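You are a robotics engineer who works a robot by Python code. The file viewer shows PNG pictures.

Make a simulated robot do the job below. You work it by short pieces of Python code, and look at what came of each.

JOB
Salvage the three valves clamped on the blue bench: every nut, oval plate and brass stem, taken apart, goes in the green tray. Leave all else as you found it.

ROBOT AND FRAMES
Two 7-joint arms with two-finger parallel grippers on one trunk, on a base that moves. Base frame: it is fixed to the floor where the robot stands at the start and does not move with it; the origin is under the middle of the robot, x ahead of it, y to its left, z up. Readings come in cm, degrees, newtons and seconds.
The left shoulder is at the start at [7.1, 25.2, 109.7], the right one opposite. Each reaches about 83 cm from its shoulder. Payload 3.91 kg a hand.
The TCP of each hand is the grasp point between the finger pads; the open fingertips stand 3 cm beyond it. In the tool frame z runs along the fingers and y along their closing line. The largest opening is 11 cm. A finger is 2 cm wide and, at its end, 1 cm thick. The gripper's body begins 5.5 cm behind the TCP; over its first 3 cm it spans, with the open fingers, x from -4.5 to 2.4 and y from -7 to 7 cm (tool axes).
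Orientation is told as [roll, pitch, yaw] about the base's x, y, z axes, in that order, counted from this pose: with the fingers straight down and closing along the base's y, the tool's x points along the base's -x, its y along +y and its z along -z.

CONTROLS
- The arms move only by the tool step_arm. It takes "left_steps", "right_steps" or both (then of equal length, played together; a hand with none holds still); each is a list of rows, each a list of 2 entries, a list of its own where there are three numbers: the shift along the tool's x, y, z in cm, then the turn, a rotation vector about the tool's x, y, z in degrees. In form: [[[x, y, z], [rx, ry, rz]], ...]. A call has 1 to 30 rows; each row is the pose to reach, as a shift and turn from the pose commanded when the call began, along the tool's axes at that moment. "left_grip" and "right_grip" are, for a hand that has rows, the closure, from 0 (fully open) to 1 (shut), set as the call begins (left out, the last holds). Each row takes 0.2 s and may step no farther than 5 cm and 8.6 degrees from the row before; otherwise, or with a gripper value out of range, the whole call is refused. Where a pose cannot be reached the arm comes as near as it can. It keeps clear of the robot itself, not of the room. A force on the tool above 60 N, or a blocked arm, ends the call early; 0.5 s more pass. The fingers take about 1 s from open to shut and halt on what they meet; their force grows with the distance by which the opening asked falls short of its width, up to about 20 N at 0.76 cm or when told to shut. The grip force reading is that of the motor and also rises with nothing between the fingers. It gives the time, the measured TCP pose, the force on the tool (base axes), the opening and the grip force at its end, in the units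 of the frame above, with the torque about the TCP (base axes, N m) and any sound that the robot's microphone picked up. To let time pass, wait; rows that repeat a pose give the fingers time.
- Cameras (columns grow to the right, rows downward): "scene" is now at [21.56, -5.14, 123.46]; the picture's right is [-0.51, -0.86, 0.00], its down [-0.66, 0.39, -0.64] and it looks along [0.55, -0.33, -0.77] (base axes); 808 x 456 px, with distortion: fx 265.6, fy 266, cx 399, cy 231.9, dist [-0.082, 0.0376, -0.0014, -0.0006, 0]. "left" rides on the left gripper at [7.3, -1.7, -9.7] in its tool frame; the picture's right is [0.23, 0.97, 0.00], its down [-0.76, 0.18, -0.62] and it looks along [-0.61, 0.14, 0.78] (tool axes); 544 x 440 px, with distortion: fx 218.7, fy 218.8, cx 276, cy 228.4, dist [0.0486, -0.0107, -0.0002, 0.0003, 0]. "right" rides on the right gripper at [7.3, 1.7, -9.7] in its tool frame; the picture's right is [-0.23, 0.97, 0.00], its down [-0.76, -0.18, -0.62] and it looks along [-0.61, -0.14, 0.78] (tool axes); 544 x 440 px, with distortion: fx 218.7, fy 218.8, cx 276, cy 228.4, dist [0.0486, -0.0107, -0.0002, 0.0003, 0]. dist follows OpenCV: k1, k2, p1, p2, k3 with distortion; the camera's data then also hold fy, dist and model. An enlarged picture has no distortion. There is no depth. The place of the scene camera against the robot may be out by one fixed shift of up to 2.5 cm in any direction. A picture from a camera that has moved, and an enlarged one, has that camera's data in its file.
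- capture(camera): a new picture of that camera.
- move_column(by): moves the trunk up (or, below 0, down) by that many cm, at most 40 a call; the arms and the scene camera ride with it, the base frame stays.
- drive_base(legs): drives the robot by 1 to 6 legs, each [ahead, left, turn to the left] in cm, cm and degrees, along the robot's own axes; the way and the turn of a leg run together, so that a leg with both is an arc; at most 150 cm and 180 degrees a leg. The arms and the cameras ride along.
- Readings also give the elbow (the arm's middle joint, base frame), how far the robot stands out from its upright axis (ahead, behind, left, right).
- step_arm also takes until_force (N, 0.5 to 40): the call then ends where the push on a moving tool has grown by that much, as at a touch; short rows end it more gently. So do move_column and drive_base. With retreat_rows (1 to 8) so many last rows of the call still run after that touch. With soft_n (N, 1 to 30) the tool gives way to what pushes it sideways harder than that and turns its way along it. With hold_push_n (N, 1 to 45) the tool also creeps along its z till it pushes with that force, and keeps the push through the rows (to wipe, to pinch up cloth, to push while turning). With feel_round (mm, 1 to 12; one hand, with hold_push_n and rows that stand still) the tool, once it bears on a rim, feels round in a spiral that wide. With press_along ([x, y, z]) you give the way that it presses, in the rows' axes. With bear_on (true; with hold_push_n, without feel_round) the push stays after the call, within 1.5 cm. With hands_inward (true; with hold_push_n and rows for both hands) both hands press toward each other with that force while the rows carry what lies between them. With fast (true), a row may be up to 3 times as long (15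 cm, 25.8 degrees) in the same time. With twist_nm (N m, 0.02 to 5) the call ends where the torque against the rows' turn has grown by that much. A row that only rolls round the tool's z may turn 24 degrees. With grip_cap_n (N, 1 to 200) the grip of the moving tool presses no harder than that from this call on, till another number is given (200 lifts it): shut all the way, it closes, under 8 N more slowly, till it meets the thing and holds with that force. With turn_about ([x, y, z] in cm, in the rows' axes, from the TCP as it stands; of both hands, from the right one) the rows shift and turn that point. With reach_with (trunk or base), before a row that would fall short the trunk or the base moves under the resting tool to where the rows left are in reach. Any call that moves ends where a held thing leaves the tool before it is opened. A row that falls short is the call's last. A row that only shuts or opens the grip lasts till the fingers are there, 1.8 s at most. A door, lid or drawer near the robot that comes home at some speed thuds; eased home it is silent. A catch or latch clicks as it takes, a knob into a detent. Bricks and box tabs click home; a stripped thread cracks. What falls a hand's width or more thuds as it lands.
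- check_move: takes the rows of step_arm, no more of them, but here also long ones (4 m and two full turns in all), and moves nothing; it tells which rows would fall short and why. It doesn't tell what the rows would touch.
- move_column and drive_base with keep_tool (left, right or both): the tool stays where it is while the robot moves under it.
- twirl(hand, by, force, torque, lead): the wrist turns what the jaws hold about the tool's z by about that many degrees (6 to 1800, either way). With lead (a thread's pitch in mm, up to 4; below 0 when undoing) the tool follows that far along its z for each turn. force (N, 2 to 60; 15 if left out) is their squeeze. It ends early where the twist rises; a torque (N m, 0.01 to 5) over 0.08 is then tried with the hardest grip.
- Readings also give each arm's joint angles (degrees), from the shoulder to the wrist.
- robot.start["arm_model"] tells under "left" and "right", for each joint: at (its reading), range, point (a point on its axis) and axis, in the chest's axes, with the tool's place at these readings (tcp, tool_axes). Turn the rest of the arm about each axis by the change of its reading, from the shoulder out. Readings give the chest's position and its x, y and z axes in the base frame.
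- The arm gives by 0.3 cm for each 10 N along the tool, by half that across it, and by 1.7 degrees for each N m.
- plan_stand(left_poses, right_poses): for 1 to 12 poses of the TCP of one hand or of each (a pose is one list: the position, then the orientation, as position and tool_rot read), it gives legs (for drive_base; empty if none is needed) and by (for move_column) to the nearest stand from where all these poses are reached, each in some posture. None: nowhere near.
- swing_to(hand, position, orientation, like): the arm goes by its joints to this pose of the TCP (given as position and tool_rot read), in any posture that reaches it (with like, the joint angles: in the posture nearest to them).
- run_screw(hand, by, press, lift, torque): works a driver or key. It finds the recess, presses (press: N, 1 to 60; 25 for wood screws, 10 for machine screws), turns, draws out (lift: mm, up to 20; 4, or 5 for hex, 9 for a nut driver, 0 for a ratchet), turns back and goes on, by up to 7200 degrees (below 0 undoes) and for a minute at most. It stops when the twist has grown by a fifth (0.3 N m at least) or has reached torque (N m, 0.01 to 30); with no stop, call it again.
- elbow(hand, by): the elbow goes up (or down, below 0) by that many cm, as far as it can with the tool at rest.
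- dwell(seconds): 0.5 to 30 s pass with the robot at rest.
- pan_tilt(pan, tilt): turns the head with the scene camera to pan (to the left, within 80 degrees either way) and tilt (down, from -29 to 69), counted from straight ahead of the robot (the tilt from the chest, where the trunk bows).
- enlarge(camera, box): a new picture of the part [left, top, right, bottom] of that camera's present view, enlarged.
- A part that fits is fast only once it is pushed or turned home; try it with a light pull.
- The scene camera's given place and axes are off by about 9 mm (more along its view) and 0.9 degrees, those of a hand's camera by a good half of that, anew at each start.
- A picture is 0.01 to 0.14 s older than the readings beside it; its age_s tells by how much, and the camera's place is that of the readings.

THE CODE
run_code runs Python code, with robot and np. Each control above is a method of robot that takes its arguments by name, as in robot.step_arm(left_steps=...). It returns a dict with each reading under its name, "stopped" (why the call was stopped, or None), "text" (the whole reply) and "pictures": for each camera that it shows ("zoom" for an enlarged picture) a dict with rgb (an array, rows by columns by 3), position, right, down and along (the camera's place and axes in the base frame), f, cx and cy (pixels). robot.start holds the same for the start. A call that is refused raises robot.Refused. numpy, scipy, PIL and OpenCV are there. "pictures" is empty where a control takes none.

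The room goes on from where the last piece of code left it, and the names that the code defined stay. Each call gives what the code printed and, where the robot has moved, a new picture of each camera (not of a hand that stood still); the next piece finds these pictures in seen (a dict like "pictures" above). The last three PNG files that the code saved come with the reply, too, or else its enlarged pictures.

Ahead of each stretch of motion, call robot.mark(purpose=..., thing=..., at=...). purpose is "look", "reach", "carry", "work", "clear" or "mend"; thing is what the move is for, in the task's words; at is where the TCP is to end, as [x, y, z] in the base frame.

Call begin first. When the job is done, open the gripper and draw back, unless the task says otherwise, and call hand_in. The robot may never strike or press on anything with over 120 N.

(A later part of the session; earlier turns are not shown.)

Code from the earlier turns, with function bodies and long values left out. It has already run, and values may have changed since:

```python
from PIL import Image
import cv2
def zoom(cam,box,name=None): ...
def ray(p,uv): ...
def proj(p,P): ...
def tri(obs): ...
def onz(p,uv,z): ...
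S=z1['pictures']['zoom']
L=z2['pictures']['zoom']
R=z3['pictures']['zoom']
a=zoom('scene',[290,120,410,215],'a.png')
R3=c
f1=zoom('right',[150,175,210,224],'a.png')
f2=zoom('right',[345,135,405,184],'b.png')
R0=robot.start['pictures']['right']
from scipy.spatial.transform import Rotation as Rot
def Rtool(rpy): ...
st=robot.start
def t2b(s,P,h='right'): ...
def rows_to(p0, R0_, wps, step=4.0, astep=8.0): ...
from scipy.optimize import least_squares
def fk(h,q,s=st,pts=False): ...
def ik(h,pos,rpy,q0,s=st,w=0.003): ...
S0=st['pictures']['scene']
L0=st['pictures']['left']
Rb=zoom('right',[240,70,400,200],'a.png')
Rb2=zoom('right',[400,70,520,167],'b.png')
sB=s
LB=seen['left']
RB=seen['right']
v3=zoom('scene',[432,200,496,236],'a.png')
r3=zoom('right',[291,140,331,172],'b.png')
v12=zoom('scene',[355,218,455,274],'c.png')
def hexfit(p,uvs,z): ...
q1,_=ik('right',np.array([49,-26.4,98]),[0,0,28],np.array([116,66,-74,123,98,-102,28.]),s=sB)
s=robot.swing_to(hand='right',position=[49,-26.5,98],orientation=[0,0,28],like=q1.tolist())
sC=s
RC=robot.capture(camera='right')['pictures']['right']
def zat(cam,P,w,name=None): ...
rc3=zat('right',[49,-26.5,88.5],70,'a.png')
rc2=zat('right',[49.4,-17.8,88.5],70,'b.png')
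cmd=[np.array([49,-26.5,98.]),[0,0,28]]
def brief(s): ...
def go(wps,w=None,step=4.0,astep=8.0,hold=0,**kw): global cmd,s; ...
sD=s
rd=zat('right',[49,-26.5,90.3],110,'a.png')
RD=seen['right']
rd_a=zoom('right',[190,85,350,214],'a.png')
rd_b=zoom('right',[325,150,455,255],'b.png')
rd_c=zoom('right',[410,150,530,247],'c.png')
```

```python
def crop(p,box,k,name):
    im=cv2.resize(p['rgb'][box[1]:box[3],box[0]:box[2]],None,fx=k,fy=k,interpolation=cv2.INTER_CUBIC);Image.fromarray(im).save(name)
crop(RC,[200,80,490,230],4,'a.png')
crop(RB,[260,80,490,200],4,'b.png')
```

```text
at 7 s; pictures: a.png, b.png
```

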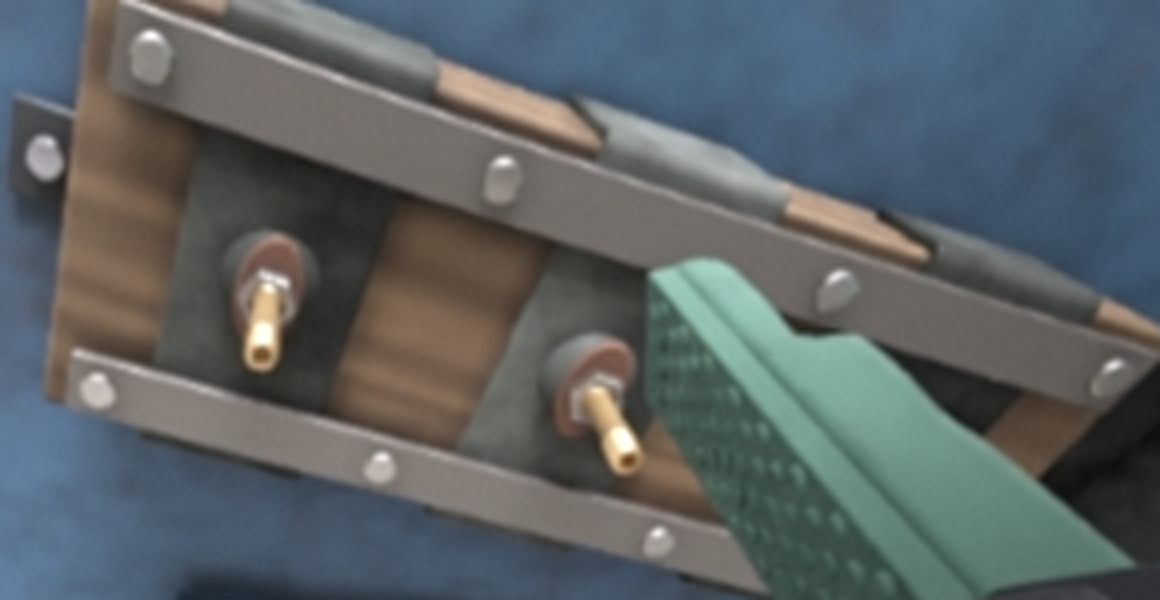

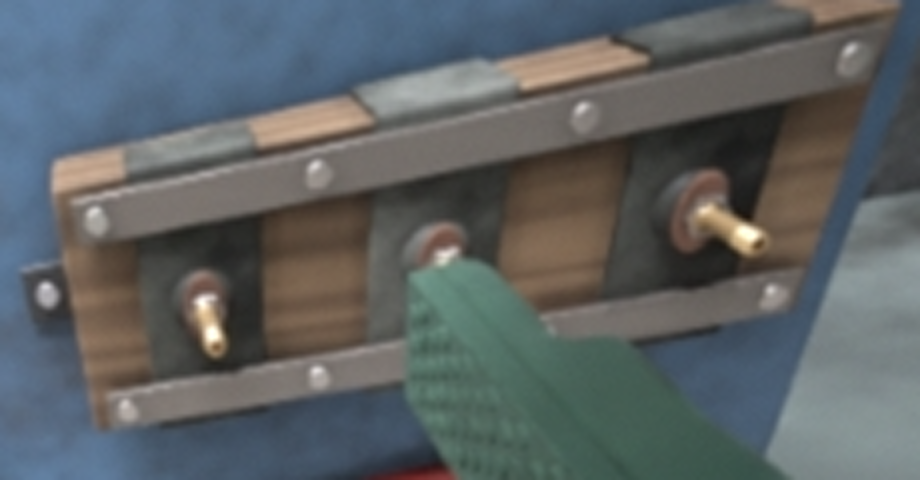

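```python
def cr(box,k,uv): return (box[0]+(uv[0]+.5)/k-.5,box[1]+(uv[1]+.5)/k-.5)
bC=[200,80];bB=[260,80]
obs=[('A',R3,'t3',(318,320)),('A',R3,'N4',(133,129)),('A',R3,'F4',(148,382)),('A',R3,'F3',(446,338)),('A',R3,'T',(18,199)),
('A',R,'t1',(357,305)),('A',R,'N1',(478,63)),('A',R,'F1',(362,343)),('A',R,'N2',(120,123)),
('B',r3,'t3',(312,359)),('B',Rb,'N4',(151,218)),('B',Rb,'F4',(178,380)),('B',Rb,'N3',(340,181)),('B',Rb,'F3',(342,352)),('B',Rb,'T',(109,281)),
('B',Rb2,'t1',(232,321)),('B',Rb2,'N1',(333,117)),('B',Rb2,'N2',(39,176)),('B',Rb2,'F1',(251,381)),
('C',rc3,'t3',(189,283)),('C',rc2,'t2',(236,288)),
('D',rd,'t3',(203,215)),('D',rd_a,'N4',(141,62)),('D',rd_a,'N3',(482,177)),('D',rd_a,'T',(45,148)),('D',rd_a,'F4',(92,367)),
('D',rd_b,'t2',(186,278)),('D',rd_b,'N2',(426,77)),('D',rd_b,'F2',(209,353)),('D',rd_c,'N1',(420,192))]
for n,uv in dict(N4=(150,59),N3=(502,182),N2=(839,291),N1=(1112,378),T=(44,158),F4=(96,391),F3=(380,468),F2=(658,542)).items(): obs.append(('C',RC,n,cr(bC,4,uv)))
# nut top centres (midpoint of opposite corners)
obs+=[('B',r3,'n3',(280,254.5)),('C',rc3,'n3',(200,182)),('D',rd,'n3',(212,131)),('C',rc2,'n2',(175,175))]
fobs=[(st,f1,(1,-1),(283,119)),(st,f1,(-1,-1),(407,338)),(st,f2,(1,1),(158,121)),(st,f2,(-1,1),(155,402)),(sD,rd,(1,-1),(103,154)),(sD,rd,(-1,-1),(148,280)),(sD,rd,(1,1),(335,102))]
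def corr(p,c6,dp=np.zeros(3),dr=np.zeros(3)):
    M=np.array([p['right'],p['down'],p['along']]).T
    M2=Rot.from_rotvec(np.radians(dr)).as_matrix()@M@Rot.from_rotvec(np.radians(c6[3:])).as_matrix()
    q=dict(p);q['position']=np.array(p['position'])+M@c6[:3]+dp;q['right'],q['down'],q['along']=M2.T;return q
def bundle(obs,fobs,usef=True,sige=0.1):
    names=sorted({o[2] for o in obs});views=sorted({o[0] for o in obs})
    X0=[]
    for n in names:
        oo=[(o[1],o[3]) for o in obs if o[2]==n]
        X0.append(tri(oo)[0] if len({o[0] for o in obs if o[2]==n})>2 else onz(*oo[0],90 if n[0]=='t' else 87))
    x0=np.r_[np.zeros(9),np.zeros(6*len(views)),np.ravel(X0)]
    def res(x):
        c6=x[:6];fa,fd,fe=x[6:9];V=dict(zip(views,x[9:9+6*len(views)].reshape(-1,6)));X=dict(zip(names,x[9+6*len(views):].reshape(-1,3)))
        r=[]
        for v,p,n,uv in obs:
            sg=max(1.2,0.2*p['f']/218.7) if p['f']>300 else 0.4
            r+=list((proj(corr(p,c6,V[v][:3],V[v][3:]),X[n])-uv)/sg)
        if usef:
            for s_,p,(sx,sy),uv in fobs:
                r+=list((proj(corr(p,c6),t2b(s_,[sx*(1+fa),sy*(s_['right_width']/2+fd),3+fe]))-uv)/(0.6*p['f']/218.7))
        r+=list(c6[:3]/.4)+list(c6[3:]/.5)+[fa/.15,(fd-.05)/.08,fe/sige]
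        for v in views: r+=list(V[v][:3]/([.3,.3,.08] if v=='A' else .06))+list(V[v][3:]/.08)
        zb=np.array([X[n][2] for n in names if n[0] in 'NF']);r+=list((zb-zb.mean())/.02)
        for i in '123':
            if 'n'+i in X: r+=list((X['n'+i]-X['t'+i])[:2]/.02)
        return np.array(r)
    o=least_squares(res,x0);x=o.x;sd=np.sqrt(np.diag(np.linalg.inv(o.jac.T@o.jac)))
    print('chi2',2*o.cost,len(o.fun)-len(x),'cam',x[:6],sd[:6],'fing',x[6:9],sd[6:9])
    X=dict(zip(names,x[9+6*len(views):].reshape(-1,3)));SD=dict(zip(names,sd[9+6*len(views):].reshape(-1,3)))
    for n in names:
        if n[0] in 'tnT' or n=='N4':print(n,X[n],SD[n])
    print(x[9:9+6*len(views)].reshape(-1,6))
    return x[:6],X
bundle(obs,fobs,False);bundle(obs,fobs,True,.6);c6,X=bundle(obs,fobs)
for s_,p in ((st,R0),(sB,RB),(sC,RC),(sD,RD)):
    print((p['position']-np.array(s_['right_position']))@Rtool(s_['right_tool_rot']))
```

```text
chi2 31.077263406582105 54 cam [ 0.35  0.57  0.45 -1.   -0.71 -0.16] [0.22 0.31 0.34 0.24 0.33 0.39] fing [ 0.    0.05 -0.  ] [0.15 0.08 0.1 ]
N4 [ 46.23 -30.41  86.73] [0.22 0.23 0.42]
T [ 50.   -33.33  82.4 ] [0.25 0.25 0.45]
n2 [ 50.81 -18.18  87.  ] [0.26 0.29 0.55]
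n3 [ 50.28 -27.    87.32] [0.23 0.23 0.46]
t1 [51.01 -9.74 90.14] [0.26 0.28 0.47]
t2 [ 50.8  -18.18  89.89] [0.26 0.28 0.5 ]
t3 [ 50.28 -26.99  90.18] [0.23 0.23 0.44]
[[-0.02 -0.17  0.05  0.   -0.02  0.04]
 [ 0.02 -0.03 -0.03 -0.06  0.02 -0.03]
 [-0.03 -0.02  0.02  0.07 -0.   -0.09]
 [ 0.02  0.05 -0.02 -0.03  0.01  0.07]]
chi2 44.675831374206844 68 cam [ 0.62  0.73  0.55 -0.9  -0.63 -0.4 ] [0.05 0.21 0.27 0.2  0.19 0.15] fing [-0.02  0.1  -0.04] [0.02 0.03 0.34]
N4 [ 46.34 -30.14  86.77] [0.08 0.05 0.36]
T [ 50.11 -33.05  82.46] [0.11 0.07 0.39]
n2 [ 50.86 -17.91  87.02] [0.17 0.18 0.5 ]
n3 [ 50.38 -26.72  87.33] [0.11 0.05 0.41]
t1 [51.04 -9.49 90.15] [0.16 0.18 0.41]
t2 [ 50.85 -17.9   89.92] [0.17 0.18 0.45]
t3 [ 50.38 -26.71  90.2 ] [0.11 0.05 0.38]
[[-0.04 -0.15  0.06  0.   -0.03  0.04]
 [-0.01  0.   -0.05 -0.04  0.05 -0.01]
 [-0.02 -0.03  0.02  0.06 -0.01 -0.09]
 [ 0.03  0.03 -0.01 -0.02  0.    0.06]]
chi2 44.68567944980506 68 cam [ 0.62  0.71  0.57 -0.9  -0.63 -0.4 ] [0.05 0.08 0.12 0.2  0.19 0.15] fing [-0.02  0.1  -0.  ] [0.02 0.03 0.1 ]
N4 [ 46.34 -30.14  86.73] [0.08 0.05 0.19]
T [ 50.11 -33.05  82.43] [0.11 0.07 0.24]
n2 [ 50.86 -17.91  86.99] [0.17 0.18 0.39]
n3 [ 50.38 -26.72  87.3 ] [0.11 0.05 0.26]
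t1 [51.04 -9.49 90.12] [0.16 0.18 0.27]
t2 [ 50.85 -17.9   89.89] [0.17 0.18 0.33]
t3 [ 50.38 -26.71  90.17] [0.11 0.05 0.22]
[[-0.04 -0.15  0.06  0.   -0.03  0.04]
 [-0.01  0.   -0.05 -0.04  0.05 -0.01]
 [-0.02 -0.03  0.02  0.06 -0.01 -0.09]
 [ 0.03  0.03 -0.01 -0.02  0.    0.06]]
[ 7.4   1.7  -9.54]
[ 7.51  1.63 -9.74]
[ 7.34  1.77 -9.66]
[ 7.45  1.65 -9.62]
at 7 s; pictures: none, as the robot has not moved
```

```python
robot.mark(purpose='reach',thing='nut of the right valve',at=[50.38,-26.72,91.4])
go([([50.38,-26.72,93.8],[0,0,28]),([50.38,-26.72,91.4],[0,0,28])],step=1.0)
sE=s
re=zat('right',[49.2,-26.6,88.3],110,'a.png')
se=zoom('scene',[425,193,505,238],'b.png')
re2=zoom('right',[180,55,360,200],'c.png')
```

```text
{'time_s': 8.3, 'stopped': None, 'right_position': [50.47, -26.63, 91.37], 'right_tool_rot': [0.0, -0.1, 28.1], 'right_contact_force': [0.6, -0.2, -0.1], 'right_wrist_torque': [0.01, 0.03, 0.0], 'right_width': 2.8, 'right_grasp_force': 0.1, 'right_joint angles': [106.5, 67.7, -73.1, 123.5, 88.1, -96.4, 26.8]}
  > right joints allow a turn about the tool's z of: [140.0, -200.0]
at 8 s; pictures: scene, right, a.png, b.png, c.png
```

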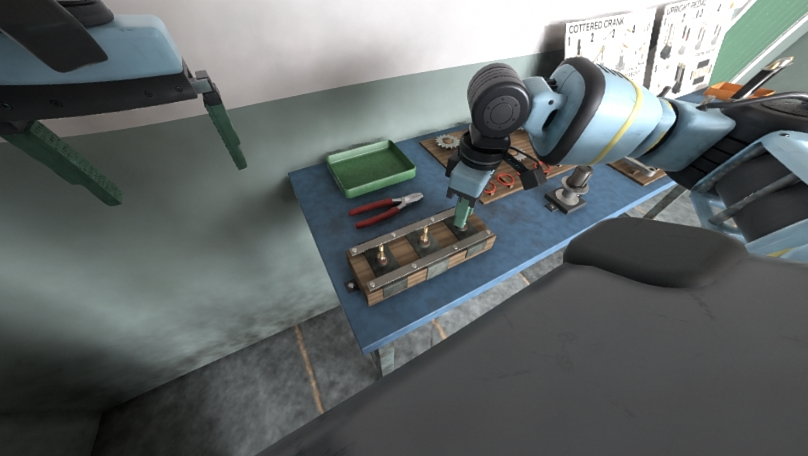

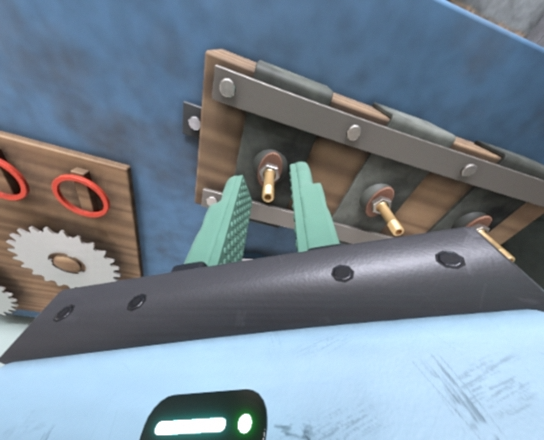

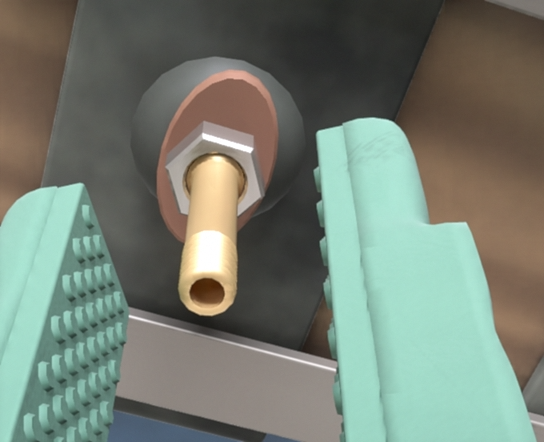

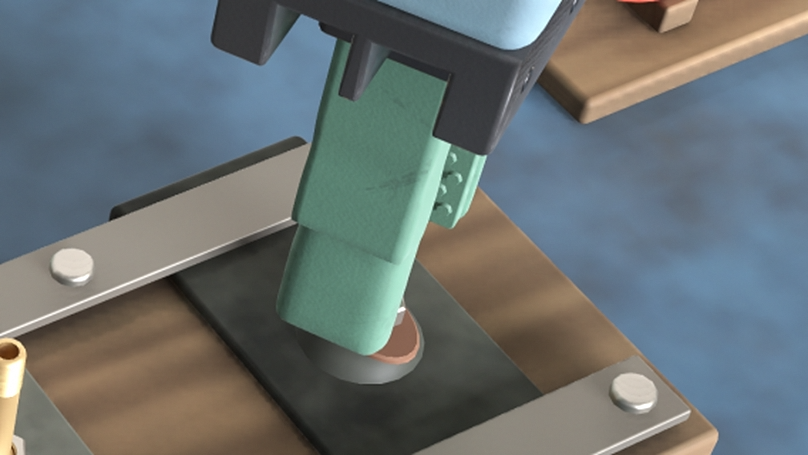

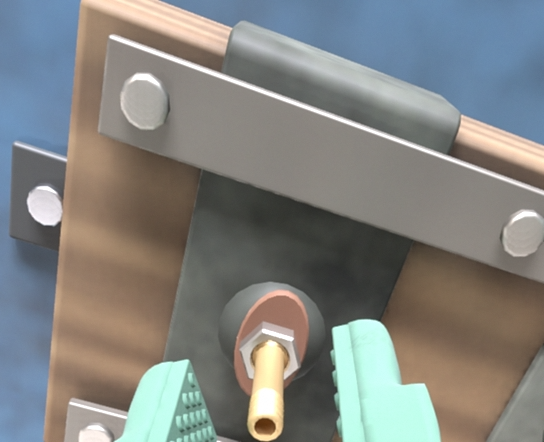

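```python
obs+=[('E',re,'t3',(207,293)),('E',re,'n3',(215,180)),('E',re2,'N4',(144,103)),('E',re2,'N3',(524,236)),('E',re2,'T',(44,207))]
c6,X=bundle(obs,fobs)
pe=corr(re,c6)
print(hexfit(pe,[(168,171),(204,135),(251,146),(262,190)],X['n3'][2]))
# nut height from its near edges
for top,bot in (((204,135),(204,122)),((251,146),(253,134))):
    P=onz(pe,top,X['n3'][2]); 
    print([ (h,proj(pe,P-[0,0,h]).round(0)) for h in (.3,.4,.5,.6)],bot)
for uv in [(237,73),(160,170),(277,125),(182,241)]: print(onz(pe,uv,X['n3'][2]-.5)-X['n3'])
print((X['n3']-np.array(sE['right_position']))@Rtool(sE['right_tool_rot']))
re3=zoom('right',[350,165,440,238],'a.png')
re4=zoom('right',[444,190,524,270],'b.png')
se2=zoom('scene',[400,222,450,250],'c.png')
```

```text
chi2 48.68144839374524 78 cam [ 0.6   0.72  0.57 -0.86 -0.56 -0.39] [0.05 0.08 0.12 0.18 0.18 0.15] fing [-0.02  0.1  -0.  ] [0.02 0.03 0.1 ]
N4 [ 46.31 -30.11  86.8 ] [0.07 0.05 0.17]
T [ 50.07 -33.01  82.5 ] [0.1  0.06 0.21]
n2 [ 50.82 -17.9   87.05] [0.16 0.18 0.38]
n3 [ 50.35 -26.69  87.31] [0.1  0.04 0.23]
t1 [50.99 -9.49 90.18] [0.16 0.18 0.26]
t2 [ 50.81 -17.89  89.94] [0.16 0.18 0.32]
t3 [ 50.35 -26.69  90.21] [0.09 0.04 0.19]
[[-0.03 -0.14  0.05 -0.01 -0.03  0.05]
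 [-0.01  0.01 -0.05 -0.04  0.05 -0.01]
 [-0.03 -0.01  0.03  0.07 -0.   -0.09]
 [ 0.01  0.05  0.01 -0.01  0.01  0.06]
 [ 0.03 -0.04 -0.02 -0.01 -0.01 -0.01]]
(array([ 50.29, -26.65]), np.float64(1.14), np.float64(-28.9))
[(0.3, array([205., 126.])), (0.4, array([205., 123.])), (0.5, array([206., 120.])), (0.6, array([206., 117.]))] (204, 122)
[(0.3, array([251., 137.])), (0.4, array([251., 134.])), (0.5, array([251., 131.])), (0.6, array([251., 128.]))] (253, 134)
[-1.37 -0.01 -0.5 ]
[ 0.26 -0.71 -0.5 ]
[-0.81  0.7  -0.5 ]
[ 1.28 -0.16 -0.5 ]
[ 0.14 -0.    4.06]
at 8 s; pictures: a.png, b.png, c.png
```

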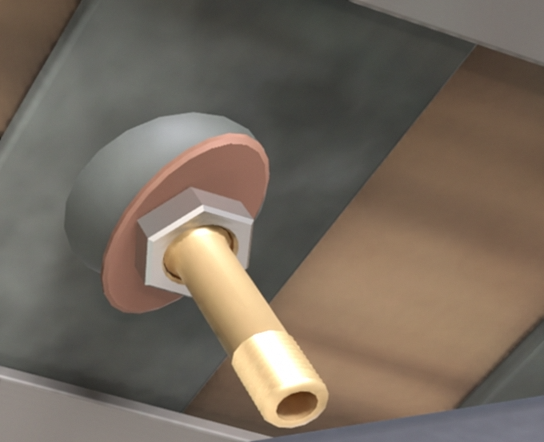

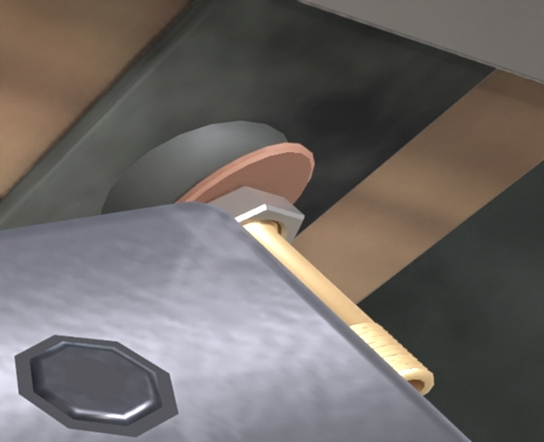

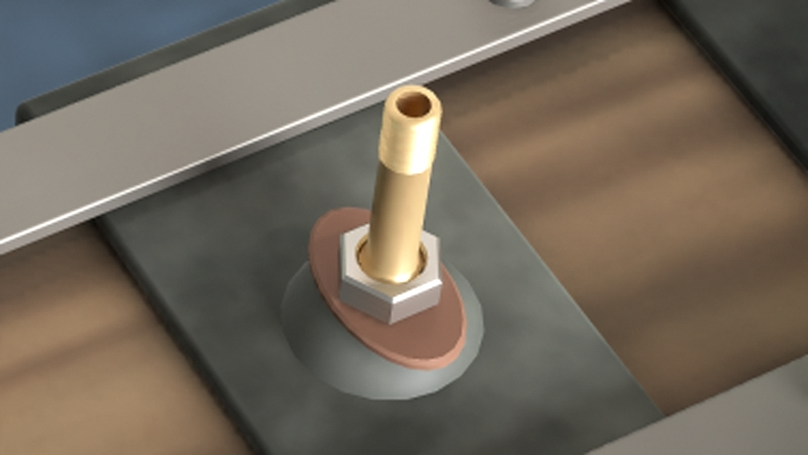

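```python
robot.mark(purpose='reach',thing='nut of the right valve',at=[50.32,-26.72,89.8])
go([([50.32,-26.72,90.7],[0,0,30])],w=1.55,step=0.25)
go([([50.32,-26.72,89.4],[0,0,30])],step=0.1,until_force=2.5)
sF=s
rf=zoom('right',[225,135,315,208],'a.png')
sf=zoom('scene',[435,205,491,237],'b.png')
```

```text
{'time_s': 9.3, 'stopped': None, 'right_position': [50.36, -26.66, 90.72], 'right_tool_rot': [0.0, 0.0, 30.0], 'right_contact_force': [0.1, 0.3, 0.3], 'right_wrist_torque': [0.02, 0.03, 0.03], 'right_width': 1.61, 'right_grasp_force': 0.1, 'right_joint angles': [105.5, 67.9, -73.4, 123.6, 87.2, -95.5, 24.7]}
  > right joints allow a turn about the tool's z of: [140.0, -190.0]
{'time_s': 11.8, 'stopped': "stopped in row 10 (right hand): the force on the tool changed by as much as was asked; the commanded pose now lies on the row's line, as far along as the tool got", 'right_position': [50.34, -26.76, 89.99], 'right_tool_rot': [0.0, 0.0, 30.0], 'right_contact_force': [0.0, -0.1, 0.3], 'right_wrist_torque': [-0.02, -0.01, 0.03], 'right_width': 1.61, 'right_grasp_force': 0.1, 'right_joint angles': [104.6, 68.0, -73.7, 123.6, 86.4, -94.8, 24.5]}
  > right joints allow a turn about the tool's z of: [140.0, -190.0]
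  > stopped in row 10 (right hand): the force on the tool changed by as much as was asked; the commanded pose now lies on the row's line, as far along as the tool got
at 12 s; pictures: scene, right, a.png, b.png
```

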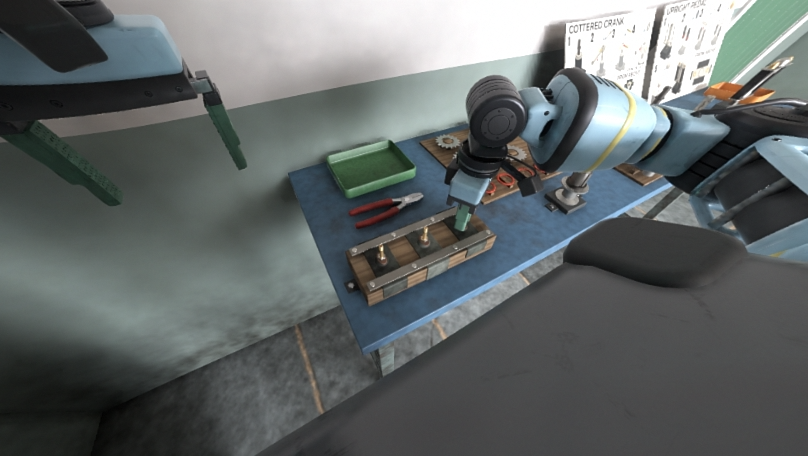

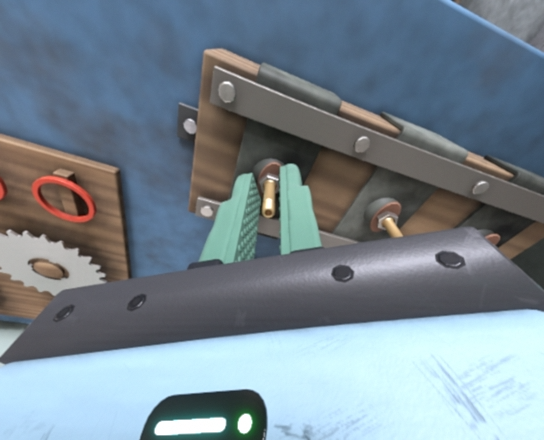

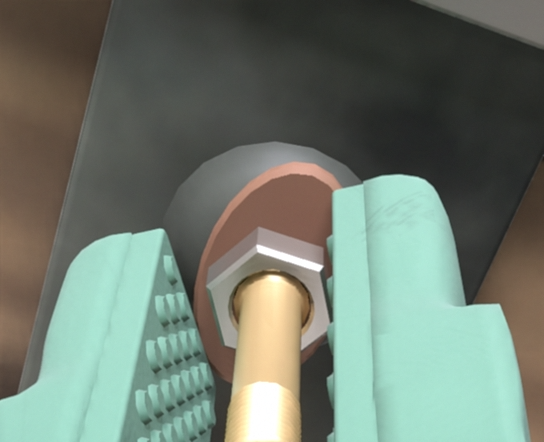

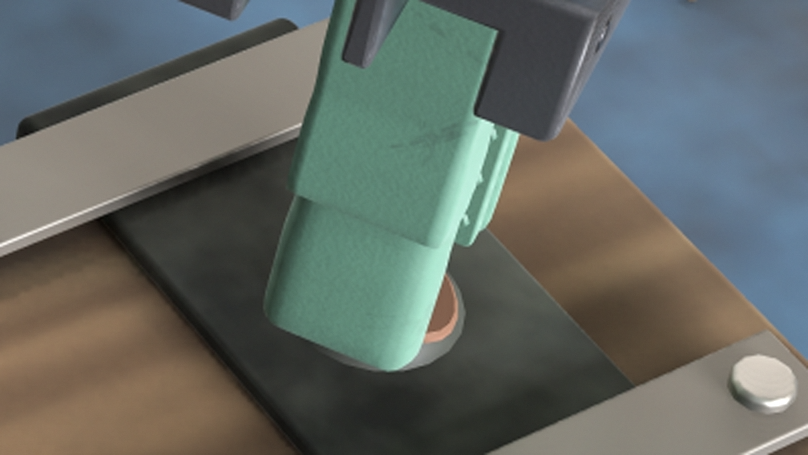

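```python
robot.mark(purpose='work',thing='nut of the right valve',at=[50.33,-26.73,90.2])
s=robot.twirl(hand='right',by=-720,force=20,torque=0.4,lead=-1.0);brief(s)
rf=zoom('right',[225,135,315,208],'a.png')
sf=zoom('scene',[435,205,491,237],'b.png')
```

```text
{'time_s': 41.3, 'stopped': None, 'right_position': [50.3, -26.57, 90.44], 'right_tool_rot': [-0.2, -0.5, 30.5], 'right_contact_force': [0.0, 0.1, 0.7], 'right_wrist_torque': [-0.02, 0.0, 0.0], 'right_width': 1.91, 'right_grasp_force': 0.1, 'right_joint angles': [78.7, 60.9, -41.5, 123.9, 79.7, -108.8, 22.5]}
  > fingers rolled: -720.0
  > strokes: 6
at 41 s; pictures: scene, right, a.png, b.png
```

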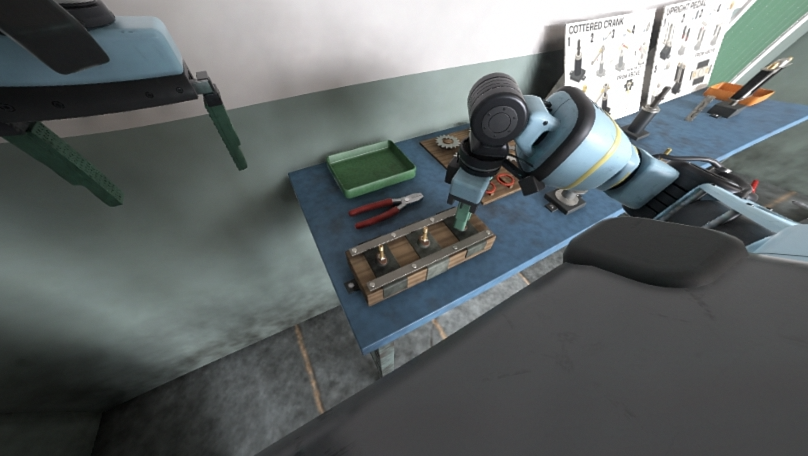

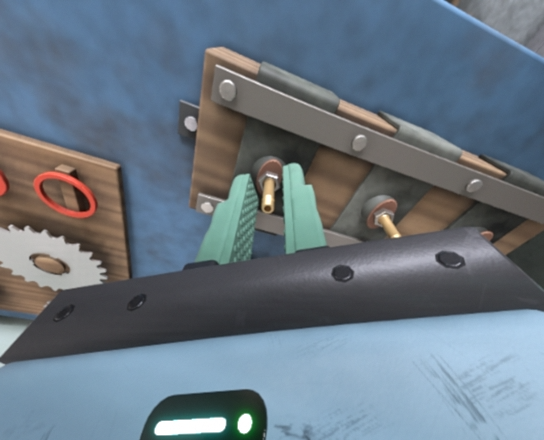

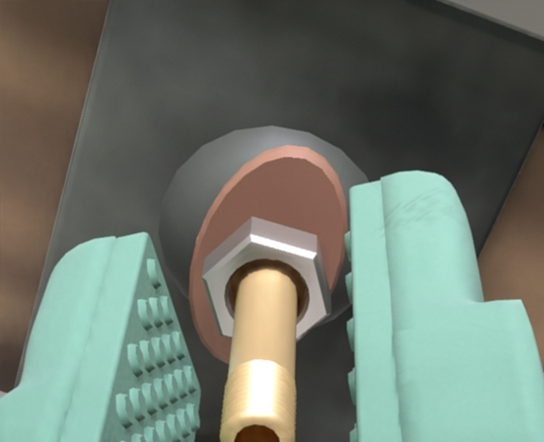

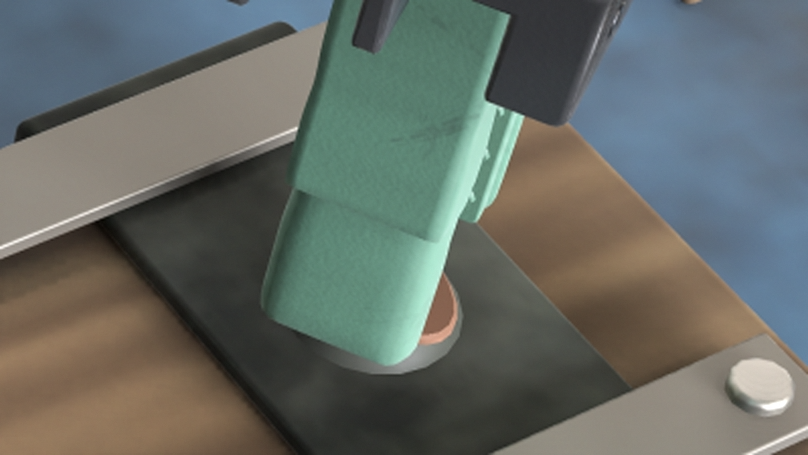

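```python
print(s['right_elbow'])
cmd=[np.array(s['right_position']),list(s['right_tool_rot'])]
robot.mark(purpose='work',thing='nut of the right valve',at=[50.33,-26.68,90.5])
go([([50.33,-26.68,90.15],[0,0,30.5])])
s=robot.twirl(hand='right',by=-1080,force=20,torque=0.4,lead=-1.0);brief(s);print(s['right_elbow'])
rf=zoom('right',[225,135,315,208],'a.png')
sf=zoom('scene',[435,205,491,237],'b.png')
```

```text
[30.06, -48.28, 99.9]
{'time_s': 42.0, 'stopped': None, 'right_position': [50.19, -26.78, 90.01], 'right_tool_rot': [0.0, 0.0, 30.7], 'right_contact_force': [0.0, -0.1, -0.1], 'right_wrist_torque': [0.0, -0.03, -0.05], 'right_width': 1.91, 'right_grasp_force': 0.0, 'right_joint angles': [80.3, 61.7, -43.9, 123.7, 80.4, -107.8, 22.6]}
  > right joints allow a turn about the tool's z of: [150.0, -190.0]
{'time_s': 84.9, 'stopped': 'it has come off its thread and is still held', 'right_position': [50.22, -26.75, 90.83], 'right_tool_rot': [0.8, -0.7, 30.9], 'right_contact_force': [0.2, 0.0, 0.1], 'right_wrist_torque': [0.01, -0.01, 0.0], 'right_width': 1.14, 'right_grasp_force': 19.9, 'right_joint angles': [81.9, 62.5, -44.1, 123.7, 82.4, -107.1, 22.3]}
  > fingers rolled: -1080.0
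  > strokes: 8
  > stopped: it has come off its thread and is still held
[30.23, -48.78, 101.04]
at 85 s; pictures: scene, right, a.png, b.png
```

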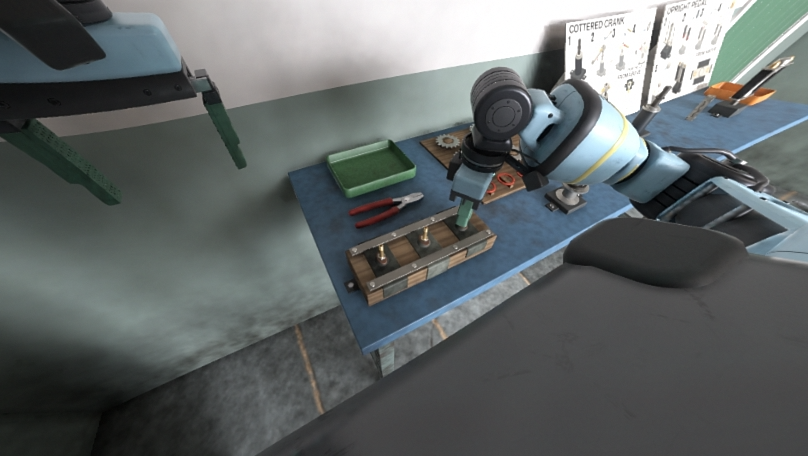

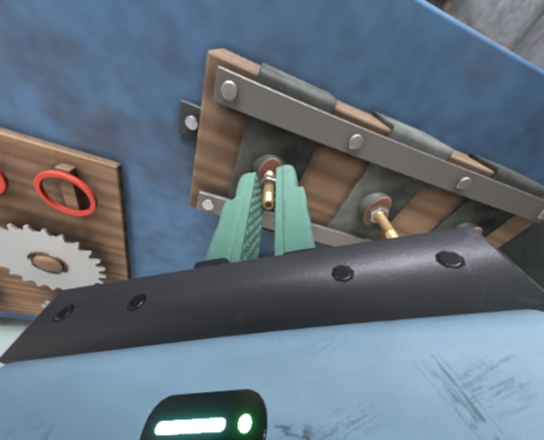

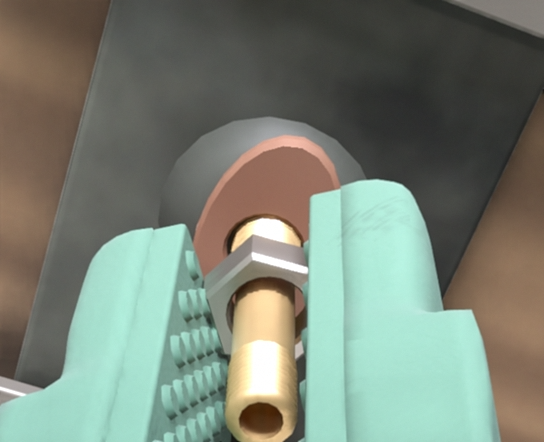

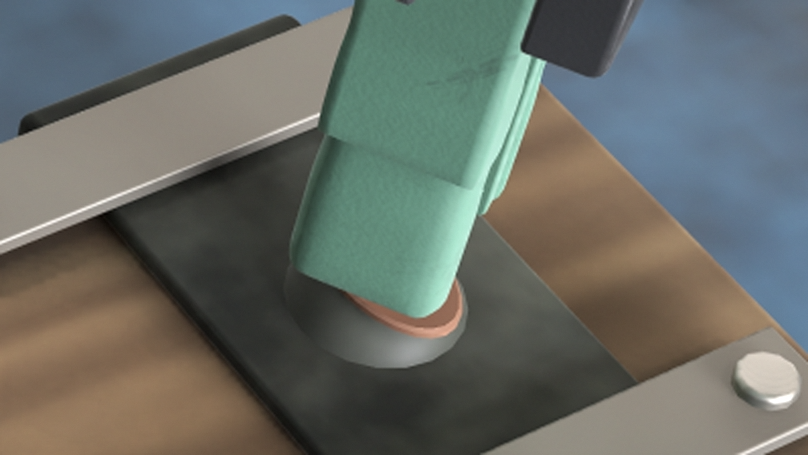

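```python
def fitcam(oo,sp,sr):
    f=lambda c:np.r_[np.ravel([(proj(corr(p,c),X[n])-uv)/(0.4*p['f']/240) for p,n,uv in oo]),c[:3]/sp,c[3:]/sr]
    o=least_squares(f,np.zeros(6));print(o.x,2*o.cost);return o.x
cS=fitcam([(S,'t1',(214,182)),(S,'t2',(398,117)),(S,'t3',(561,59)),(S,'N1',(177,328)),(S,'F1',(125,205)),(S,'N2',(349,261)),(S,'N3',(519,194)),(S,'N4',(658,139)),(S,'F4',(577,46)),(S,'F3',(445,92)),(S,'F2',(286,148)),(v3,'t3',(413,147)),(v12,'t1',(207,224)),(v12,'t2',(567,78)),(v12,'N2',(474,381)),(v12,'F2',(308,132))],1.5,.9)
cL=fitcam([(L,'t1',(382,251)),(L,'t2',(95,169)),(L,'N1',(526,143)),(L,'F1',(515,361)),(L,'N2',(285,66)),(L,'F2',(311,306)),(L,'F3',(65,239)),(LB,'F1',(148,53)),(LB,'F2',(68,27))],.6,.6)
print('near right',tri([(corr(a,cS),(562,176)),(corr(L0,cL),(55,197)),(corr(RB,c6),(305,245))]))
print('near left',tri([(corr(a,cS),(230,276)),(corr(LB,cL),(137,173))]))
for uv in [(157,130),(463,56),(565,176),(230,278)]: print(onz(corr(a,cS),uv,84.7))
print('bench',tri([(corr(S0,cS),(312,321)),(corr(L0,cL),(257,13)),(corr(R0,c6),(534,77))]))
robot.mark(purpose='carry',thing='nut of the right valve',at=[50.3,-26.7,94.8])
s=robot.step_arm(right_steps=[[[0,0,-0.5*i],[0,0,0]] for i in range(1,9)],until_force=8);brief(s)
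rf=zoom('right',[225,135,315,208],'a.png')
```

```text
[-0.96  1.87 -2.55  0.56  1.51 -1.  ] 55.68475976249197
[-0.02  0.68  1.34  2.36 -0.72 -0.87] 254.37471599001415
near right (array([ 71.43, -30.29,  84.6 ]), [0.67, 0.376, 0.409])
near left (array([ 71.49, -11.26,  84.89]), [0.672, 0.672])
[ 87.17 -12.61  84.7 ]
[ 86.67 -31.48  84.7 ]
[ 72.32 -30.86  84.7 ]
[ 72.34 -11.83  84.7 ]
bench (array([40.25, -0.36, 81.96]), [0.174, 0.125, 0.094])
{'time_s': 87.0, 'stopped': None, 'right_position': [50.13, -26.89, 95.08], 'right_tool_rot': [0.8, -0.7, 30.9], 'right_contact_force': [-0.3, 0.0, -0.2], 'right_wrist_torque': [0.0, 0.01, -0.01], 'right_width': 1.14, 'right_grasp_force': 20.3, 'right_joint angles': [95.6, 65.3, -53.4, 123.3, 90.0, -106.4, 23.9]}
  > right joints allow a turn about the tool's z of: [140.0, -190.0]
at 87 s; pictures: scene, right, a.png
```

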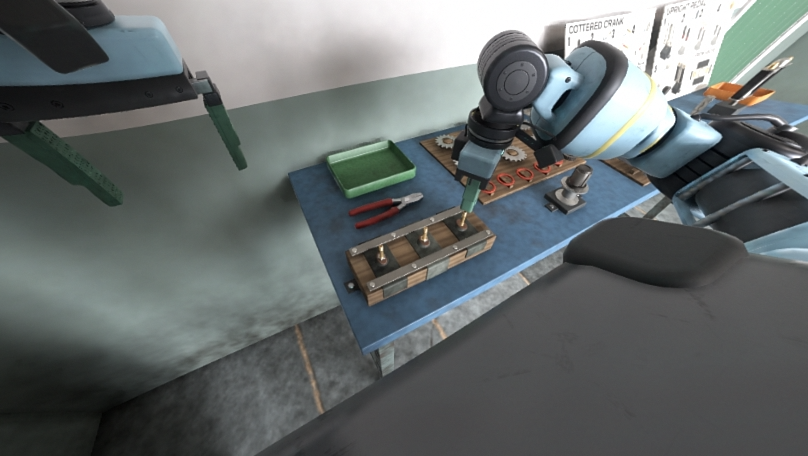

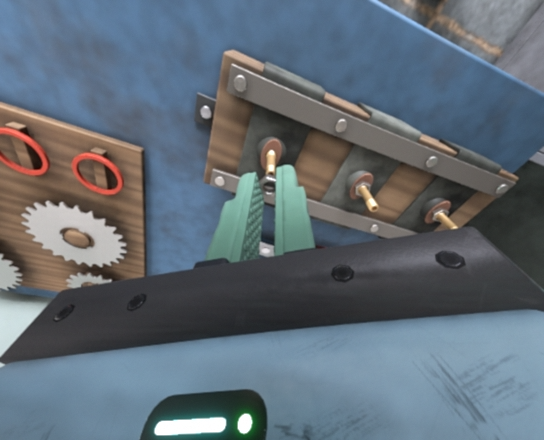

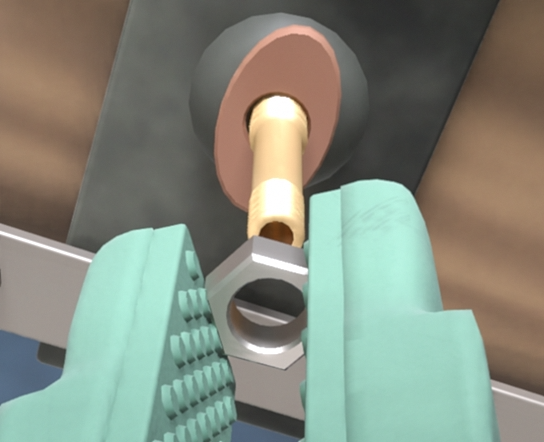

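```python
def sync():
    global cmd
    cmd=[np.array(s['right_position']),list(s['right_tool_rot'])]
sync()
wps=[([60,-26.8,95.3],[0,0,20]),([71,-26.8,93],[0,0,8]),([76,-26.8,90.5],[0,0,2]),([77.3,-26.8,88.5],[0,0,0])]
print(robot.check_move(right_steps=rows_to(cmd[0],Rtool(cmd[1]),wps+[([77.3,-26.8,85.2],[0,0,0])]))['text'])
```

```text
every row is in reach
at 87 s; pictures: scene
```

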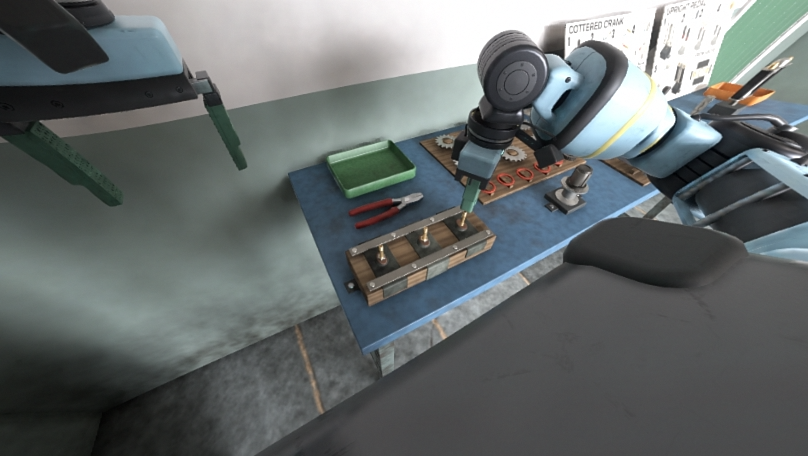

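```python
robot.mark(purpose='carry',thing='nut of the right valve',at=[77.3,-26.8,85.4])
go(wps,step=3.5)
```

```text
{'time_s': 89.5, 'stopped': None, 'right_position': [77.24, -26.63, 88.52], 'right_tool_rot': [-0.2, -0.1, 0.3], 'right_contact_force': [-0.1, 0.6, -0.1], 'right_wrist_torque': [-0.01, 0.0, 0.0], 'right_width': 1.14, 'right_grasp_force': 19.7, 'right_joint angles': [110.8, 23.1, -68.1, 38.7, 70.2, -94.6, 12.8]}
  > right joints allow a turn about the tool's z of: [160.0, -180.0]
at 89 s; pictures: scene, right
```

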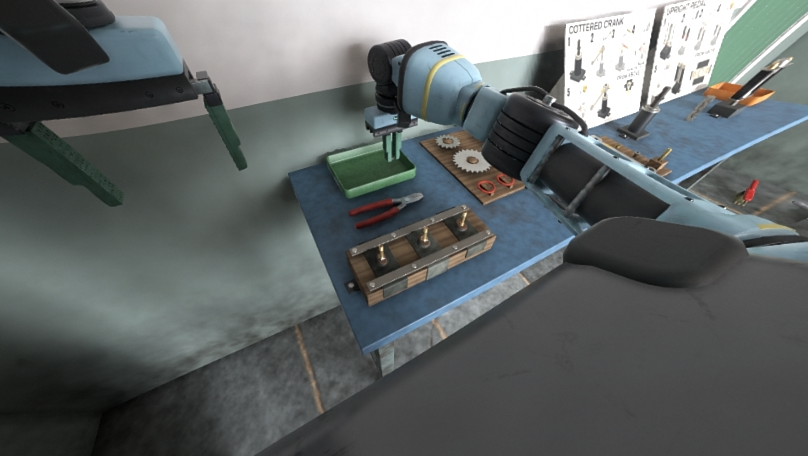

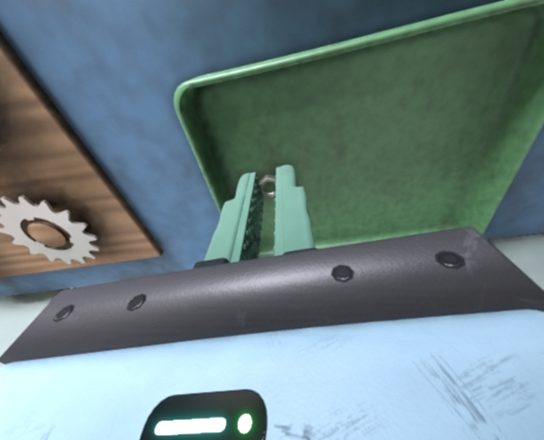

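```python
pt=corr(seen['right'],c6)
for uv in [(178,88),(505,6),(218,205)]: print(onz(pt,uv,84.7))
go([([77.3,-26.8,86.2],[0,0,0])],step=1.2)
go([([77.3,-26.8,84.6],[0,0,0])],step=0.15,until_force=2.5)
sp=zoom('scene',[438,203,488,231],'a.png')
rt=zoom('right',[225,135,315,208],'b.png')
```

```text
[ 71.44 -30.03  84.7 ]
[ 71.95 -15.19  84.7 ]
[ 78.59 -30.84  84.7 ]
{'time_s': 90.2, 'stopped': None, 'right_position': [77.36, -26.62, 86.03], 'right_tool_rot': [-0.1, 0.0, 0.4], 'right_contact_force': [0.5, 0.1, -0.2], 'right_wrist_torque': [0.0, 0.0, -0.02], 'right_width': 1.14, 'right_grasp_force': 20.1, 'right_joint angles': [108.9, 22.2, -67.9, 36.7, 69.6, -92.3, 11.8]}
  > right joints allow a turn about the tool's z of: [160.0, -180.0]
{'time_s': 92.2, 'stopped': "stopped in row 7 (right hand): the force on the tool changed by as much as was asked; the commanded pose now lies on the row's line, as far along as the tool got", 'right_position': [77.39, -26.64, 85.39], 'right_tool_rot': [-0.1, 0.0, 0.4], 'right_contact_force': [0.7, -0.5, 0.2], 'right_wrist_torque': [0.04, -0.01, 0.0], 'right_width': 1.14, 'right_grasp_force': 20.1, 'right_joint angles': [108.2, 22.2, -67.8, 36.7, 69.3, -91.7, 11.6]}
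  > right joints allow a turn about the tool's z of: [160.0, -180.0]
  > stopped in row 7 (right hand): the force on the tool changed by as much as was asked; the commanded pose now lies on the row's line, as far along as the tool got
at 92 s; pictures: scene, right, a.png, b.png
```

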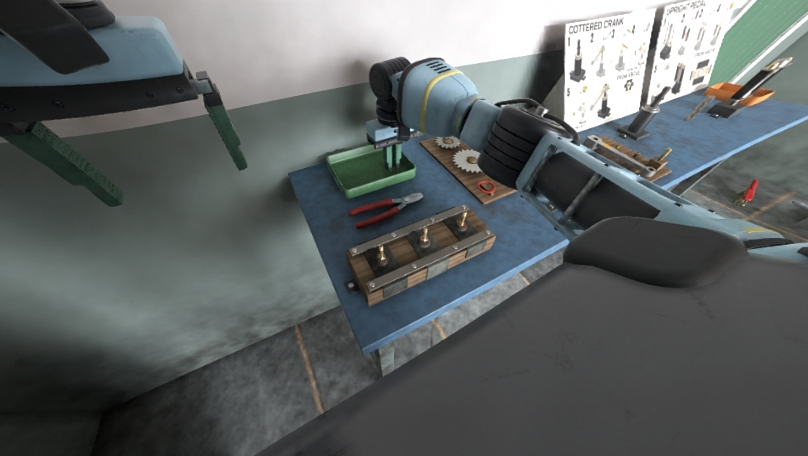

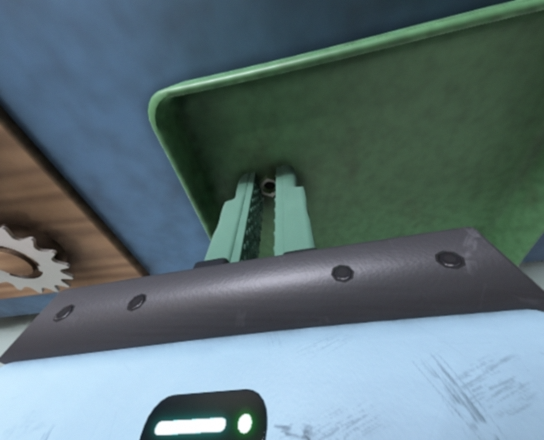

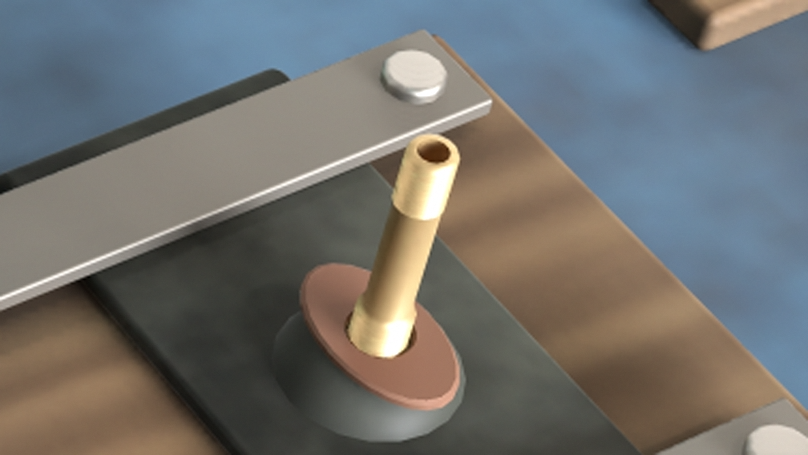

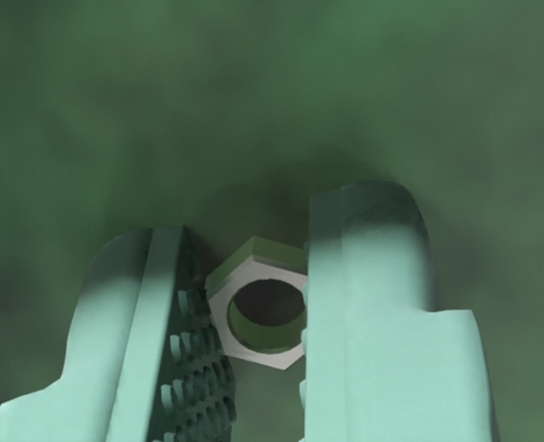

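```python
def grip(w,**kw):
    global s
    s=robot.step_arm(right_steps=[[[0,0,0],[0,0,0]]],right_grip=float(np.clip(1-w/11,0,1)),**kw);brief(s)
# plate outline -> axis
ps=corr(sp,cS)
P=np.array([onz(ps,uv,86.9)[:2] for uv in [(301,290),(311,270),(337,264),(368,272),(420,307),(446,340),(461,375),(453,397),(425,404),(390,394),(350,366),(317,327)]],np.float32)
print(cv2.fitEllipse(P*100))
robot.mark(purpose='clear',thing='nut of the right valve',at=[77.3,-26.7,89.5])
grip(2.2)
go([([77.3,-26.7,89.5],[0,0,0])],step=2.2)
robot.mark(purpose='reach',thing='oval plate of the right valve',at=[50.28,-26.7,89.55])
go([([73,-26.7,93],[0,0,16]),([62,-26.7,95.5],[0,0,55]),([53,-26.7,95.5],[0,0,82]),([50.28,-26.7,94.6],[0,0,88]),([50.28,-26.7,91.5],[0,0,88])],w=3.7,step=3)
rp=zoom('right',[215,125,325,214],'a.png')
```

```text
((5030.01708984375, -2673.928466796875), (146.9100799560547, 268.42974853515625), 88.91315460205078)
{'time_s': 92.8, 'stopped': None, 'right_position': [77.39, -26.64, 85.39], 'right_tool_rot': [-0.1, 0.0, 0.4], 'right_contact_force': [-0.7, 0.7, 0.1], 'right_wrist_torque': [0.0, 0.0, -0.04], 'right_width': 2.25, 'right_grasp_force': 0.1, 'right_joint angles': [108.2, 22.3, -67.8, 36.7, 69.3, -91.7, 11.7]}
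  > right joints allow a turn about the tool's z of: [160.0, -180.0]
{'time_s': 93.5, 'stopped': None, 'right_position': [77.29, -26.75, 89.66], 'right_tool_rot': [-0.2, -0.1, -0.1], 'right_contact_force': [0.5, -0.3, 0.5], 'right_wrist_torque': [0.02, -0.03, 0.03], 'right_width': 2.25, 'right_grasp_force': 0.1, 'right_joint angles': [111.4, 23.0, -66.6, 38.2, 69.2, -96.0, 12.7]}
  > right joints allow a turn about the tool's z of: [160.0, -180.0]
{'time_s': 96.6, 'stopped': None, 'right_position': [50.03, -26.57, 91.31], 'right_tool_rot': [0.2, -0.3, 88.0], 'right_contact_force': [-0.2, -0.1, -0.6], 'right_wrist_torque': [0.0, 0.02, 0.0], 'right_width': 3.75, 'right_grasp_force': 0.1, 'right_joint angles': [101.8, 67.3, -67.8, 123.8, 87.6, -98.2, -33.0]}
  > right joints allow a turn about the tool's z of: [200.0, -140.0]
at 97 s; pictures: scene, right, a.png
```

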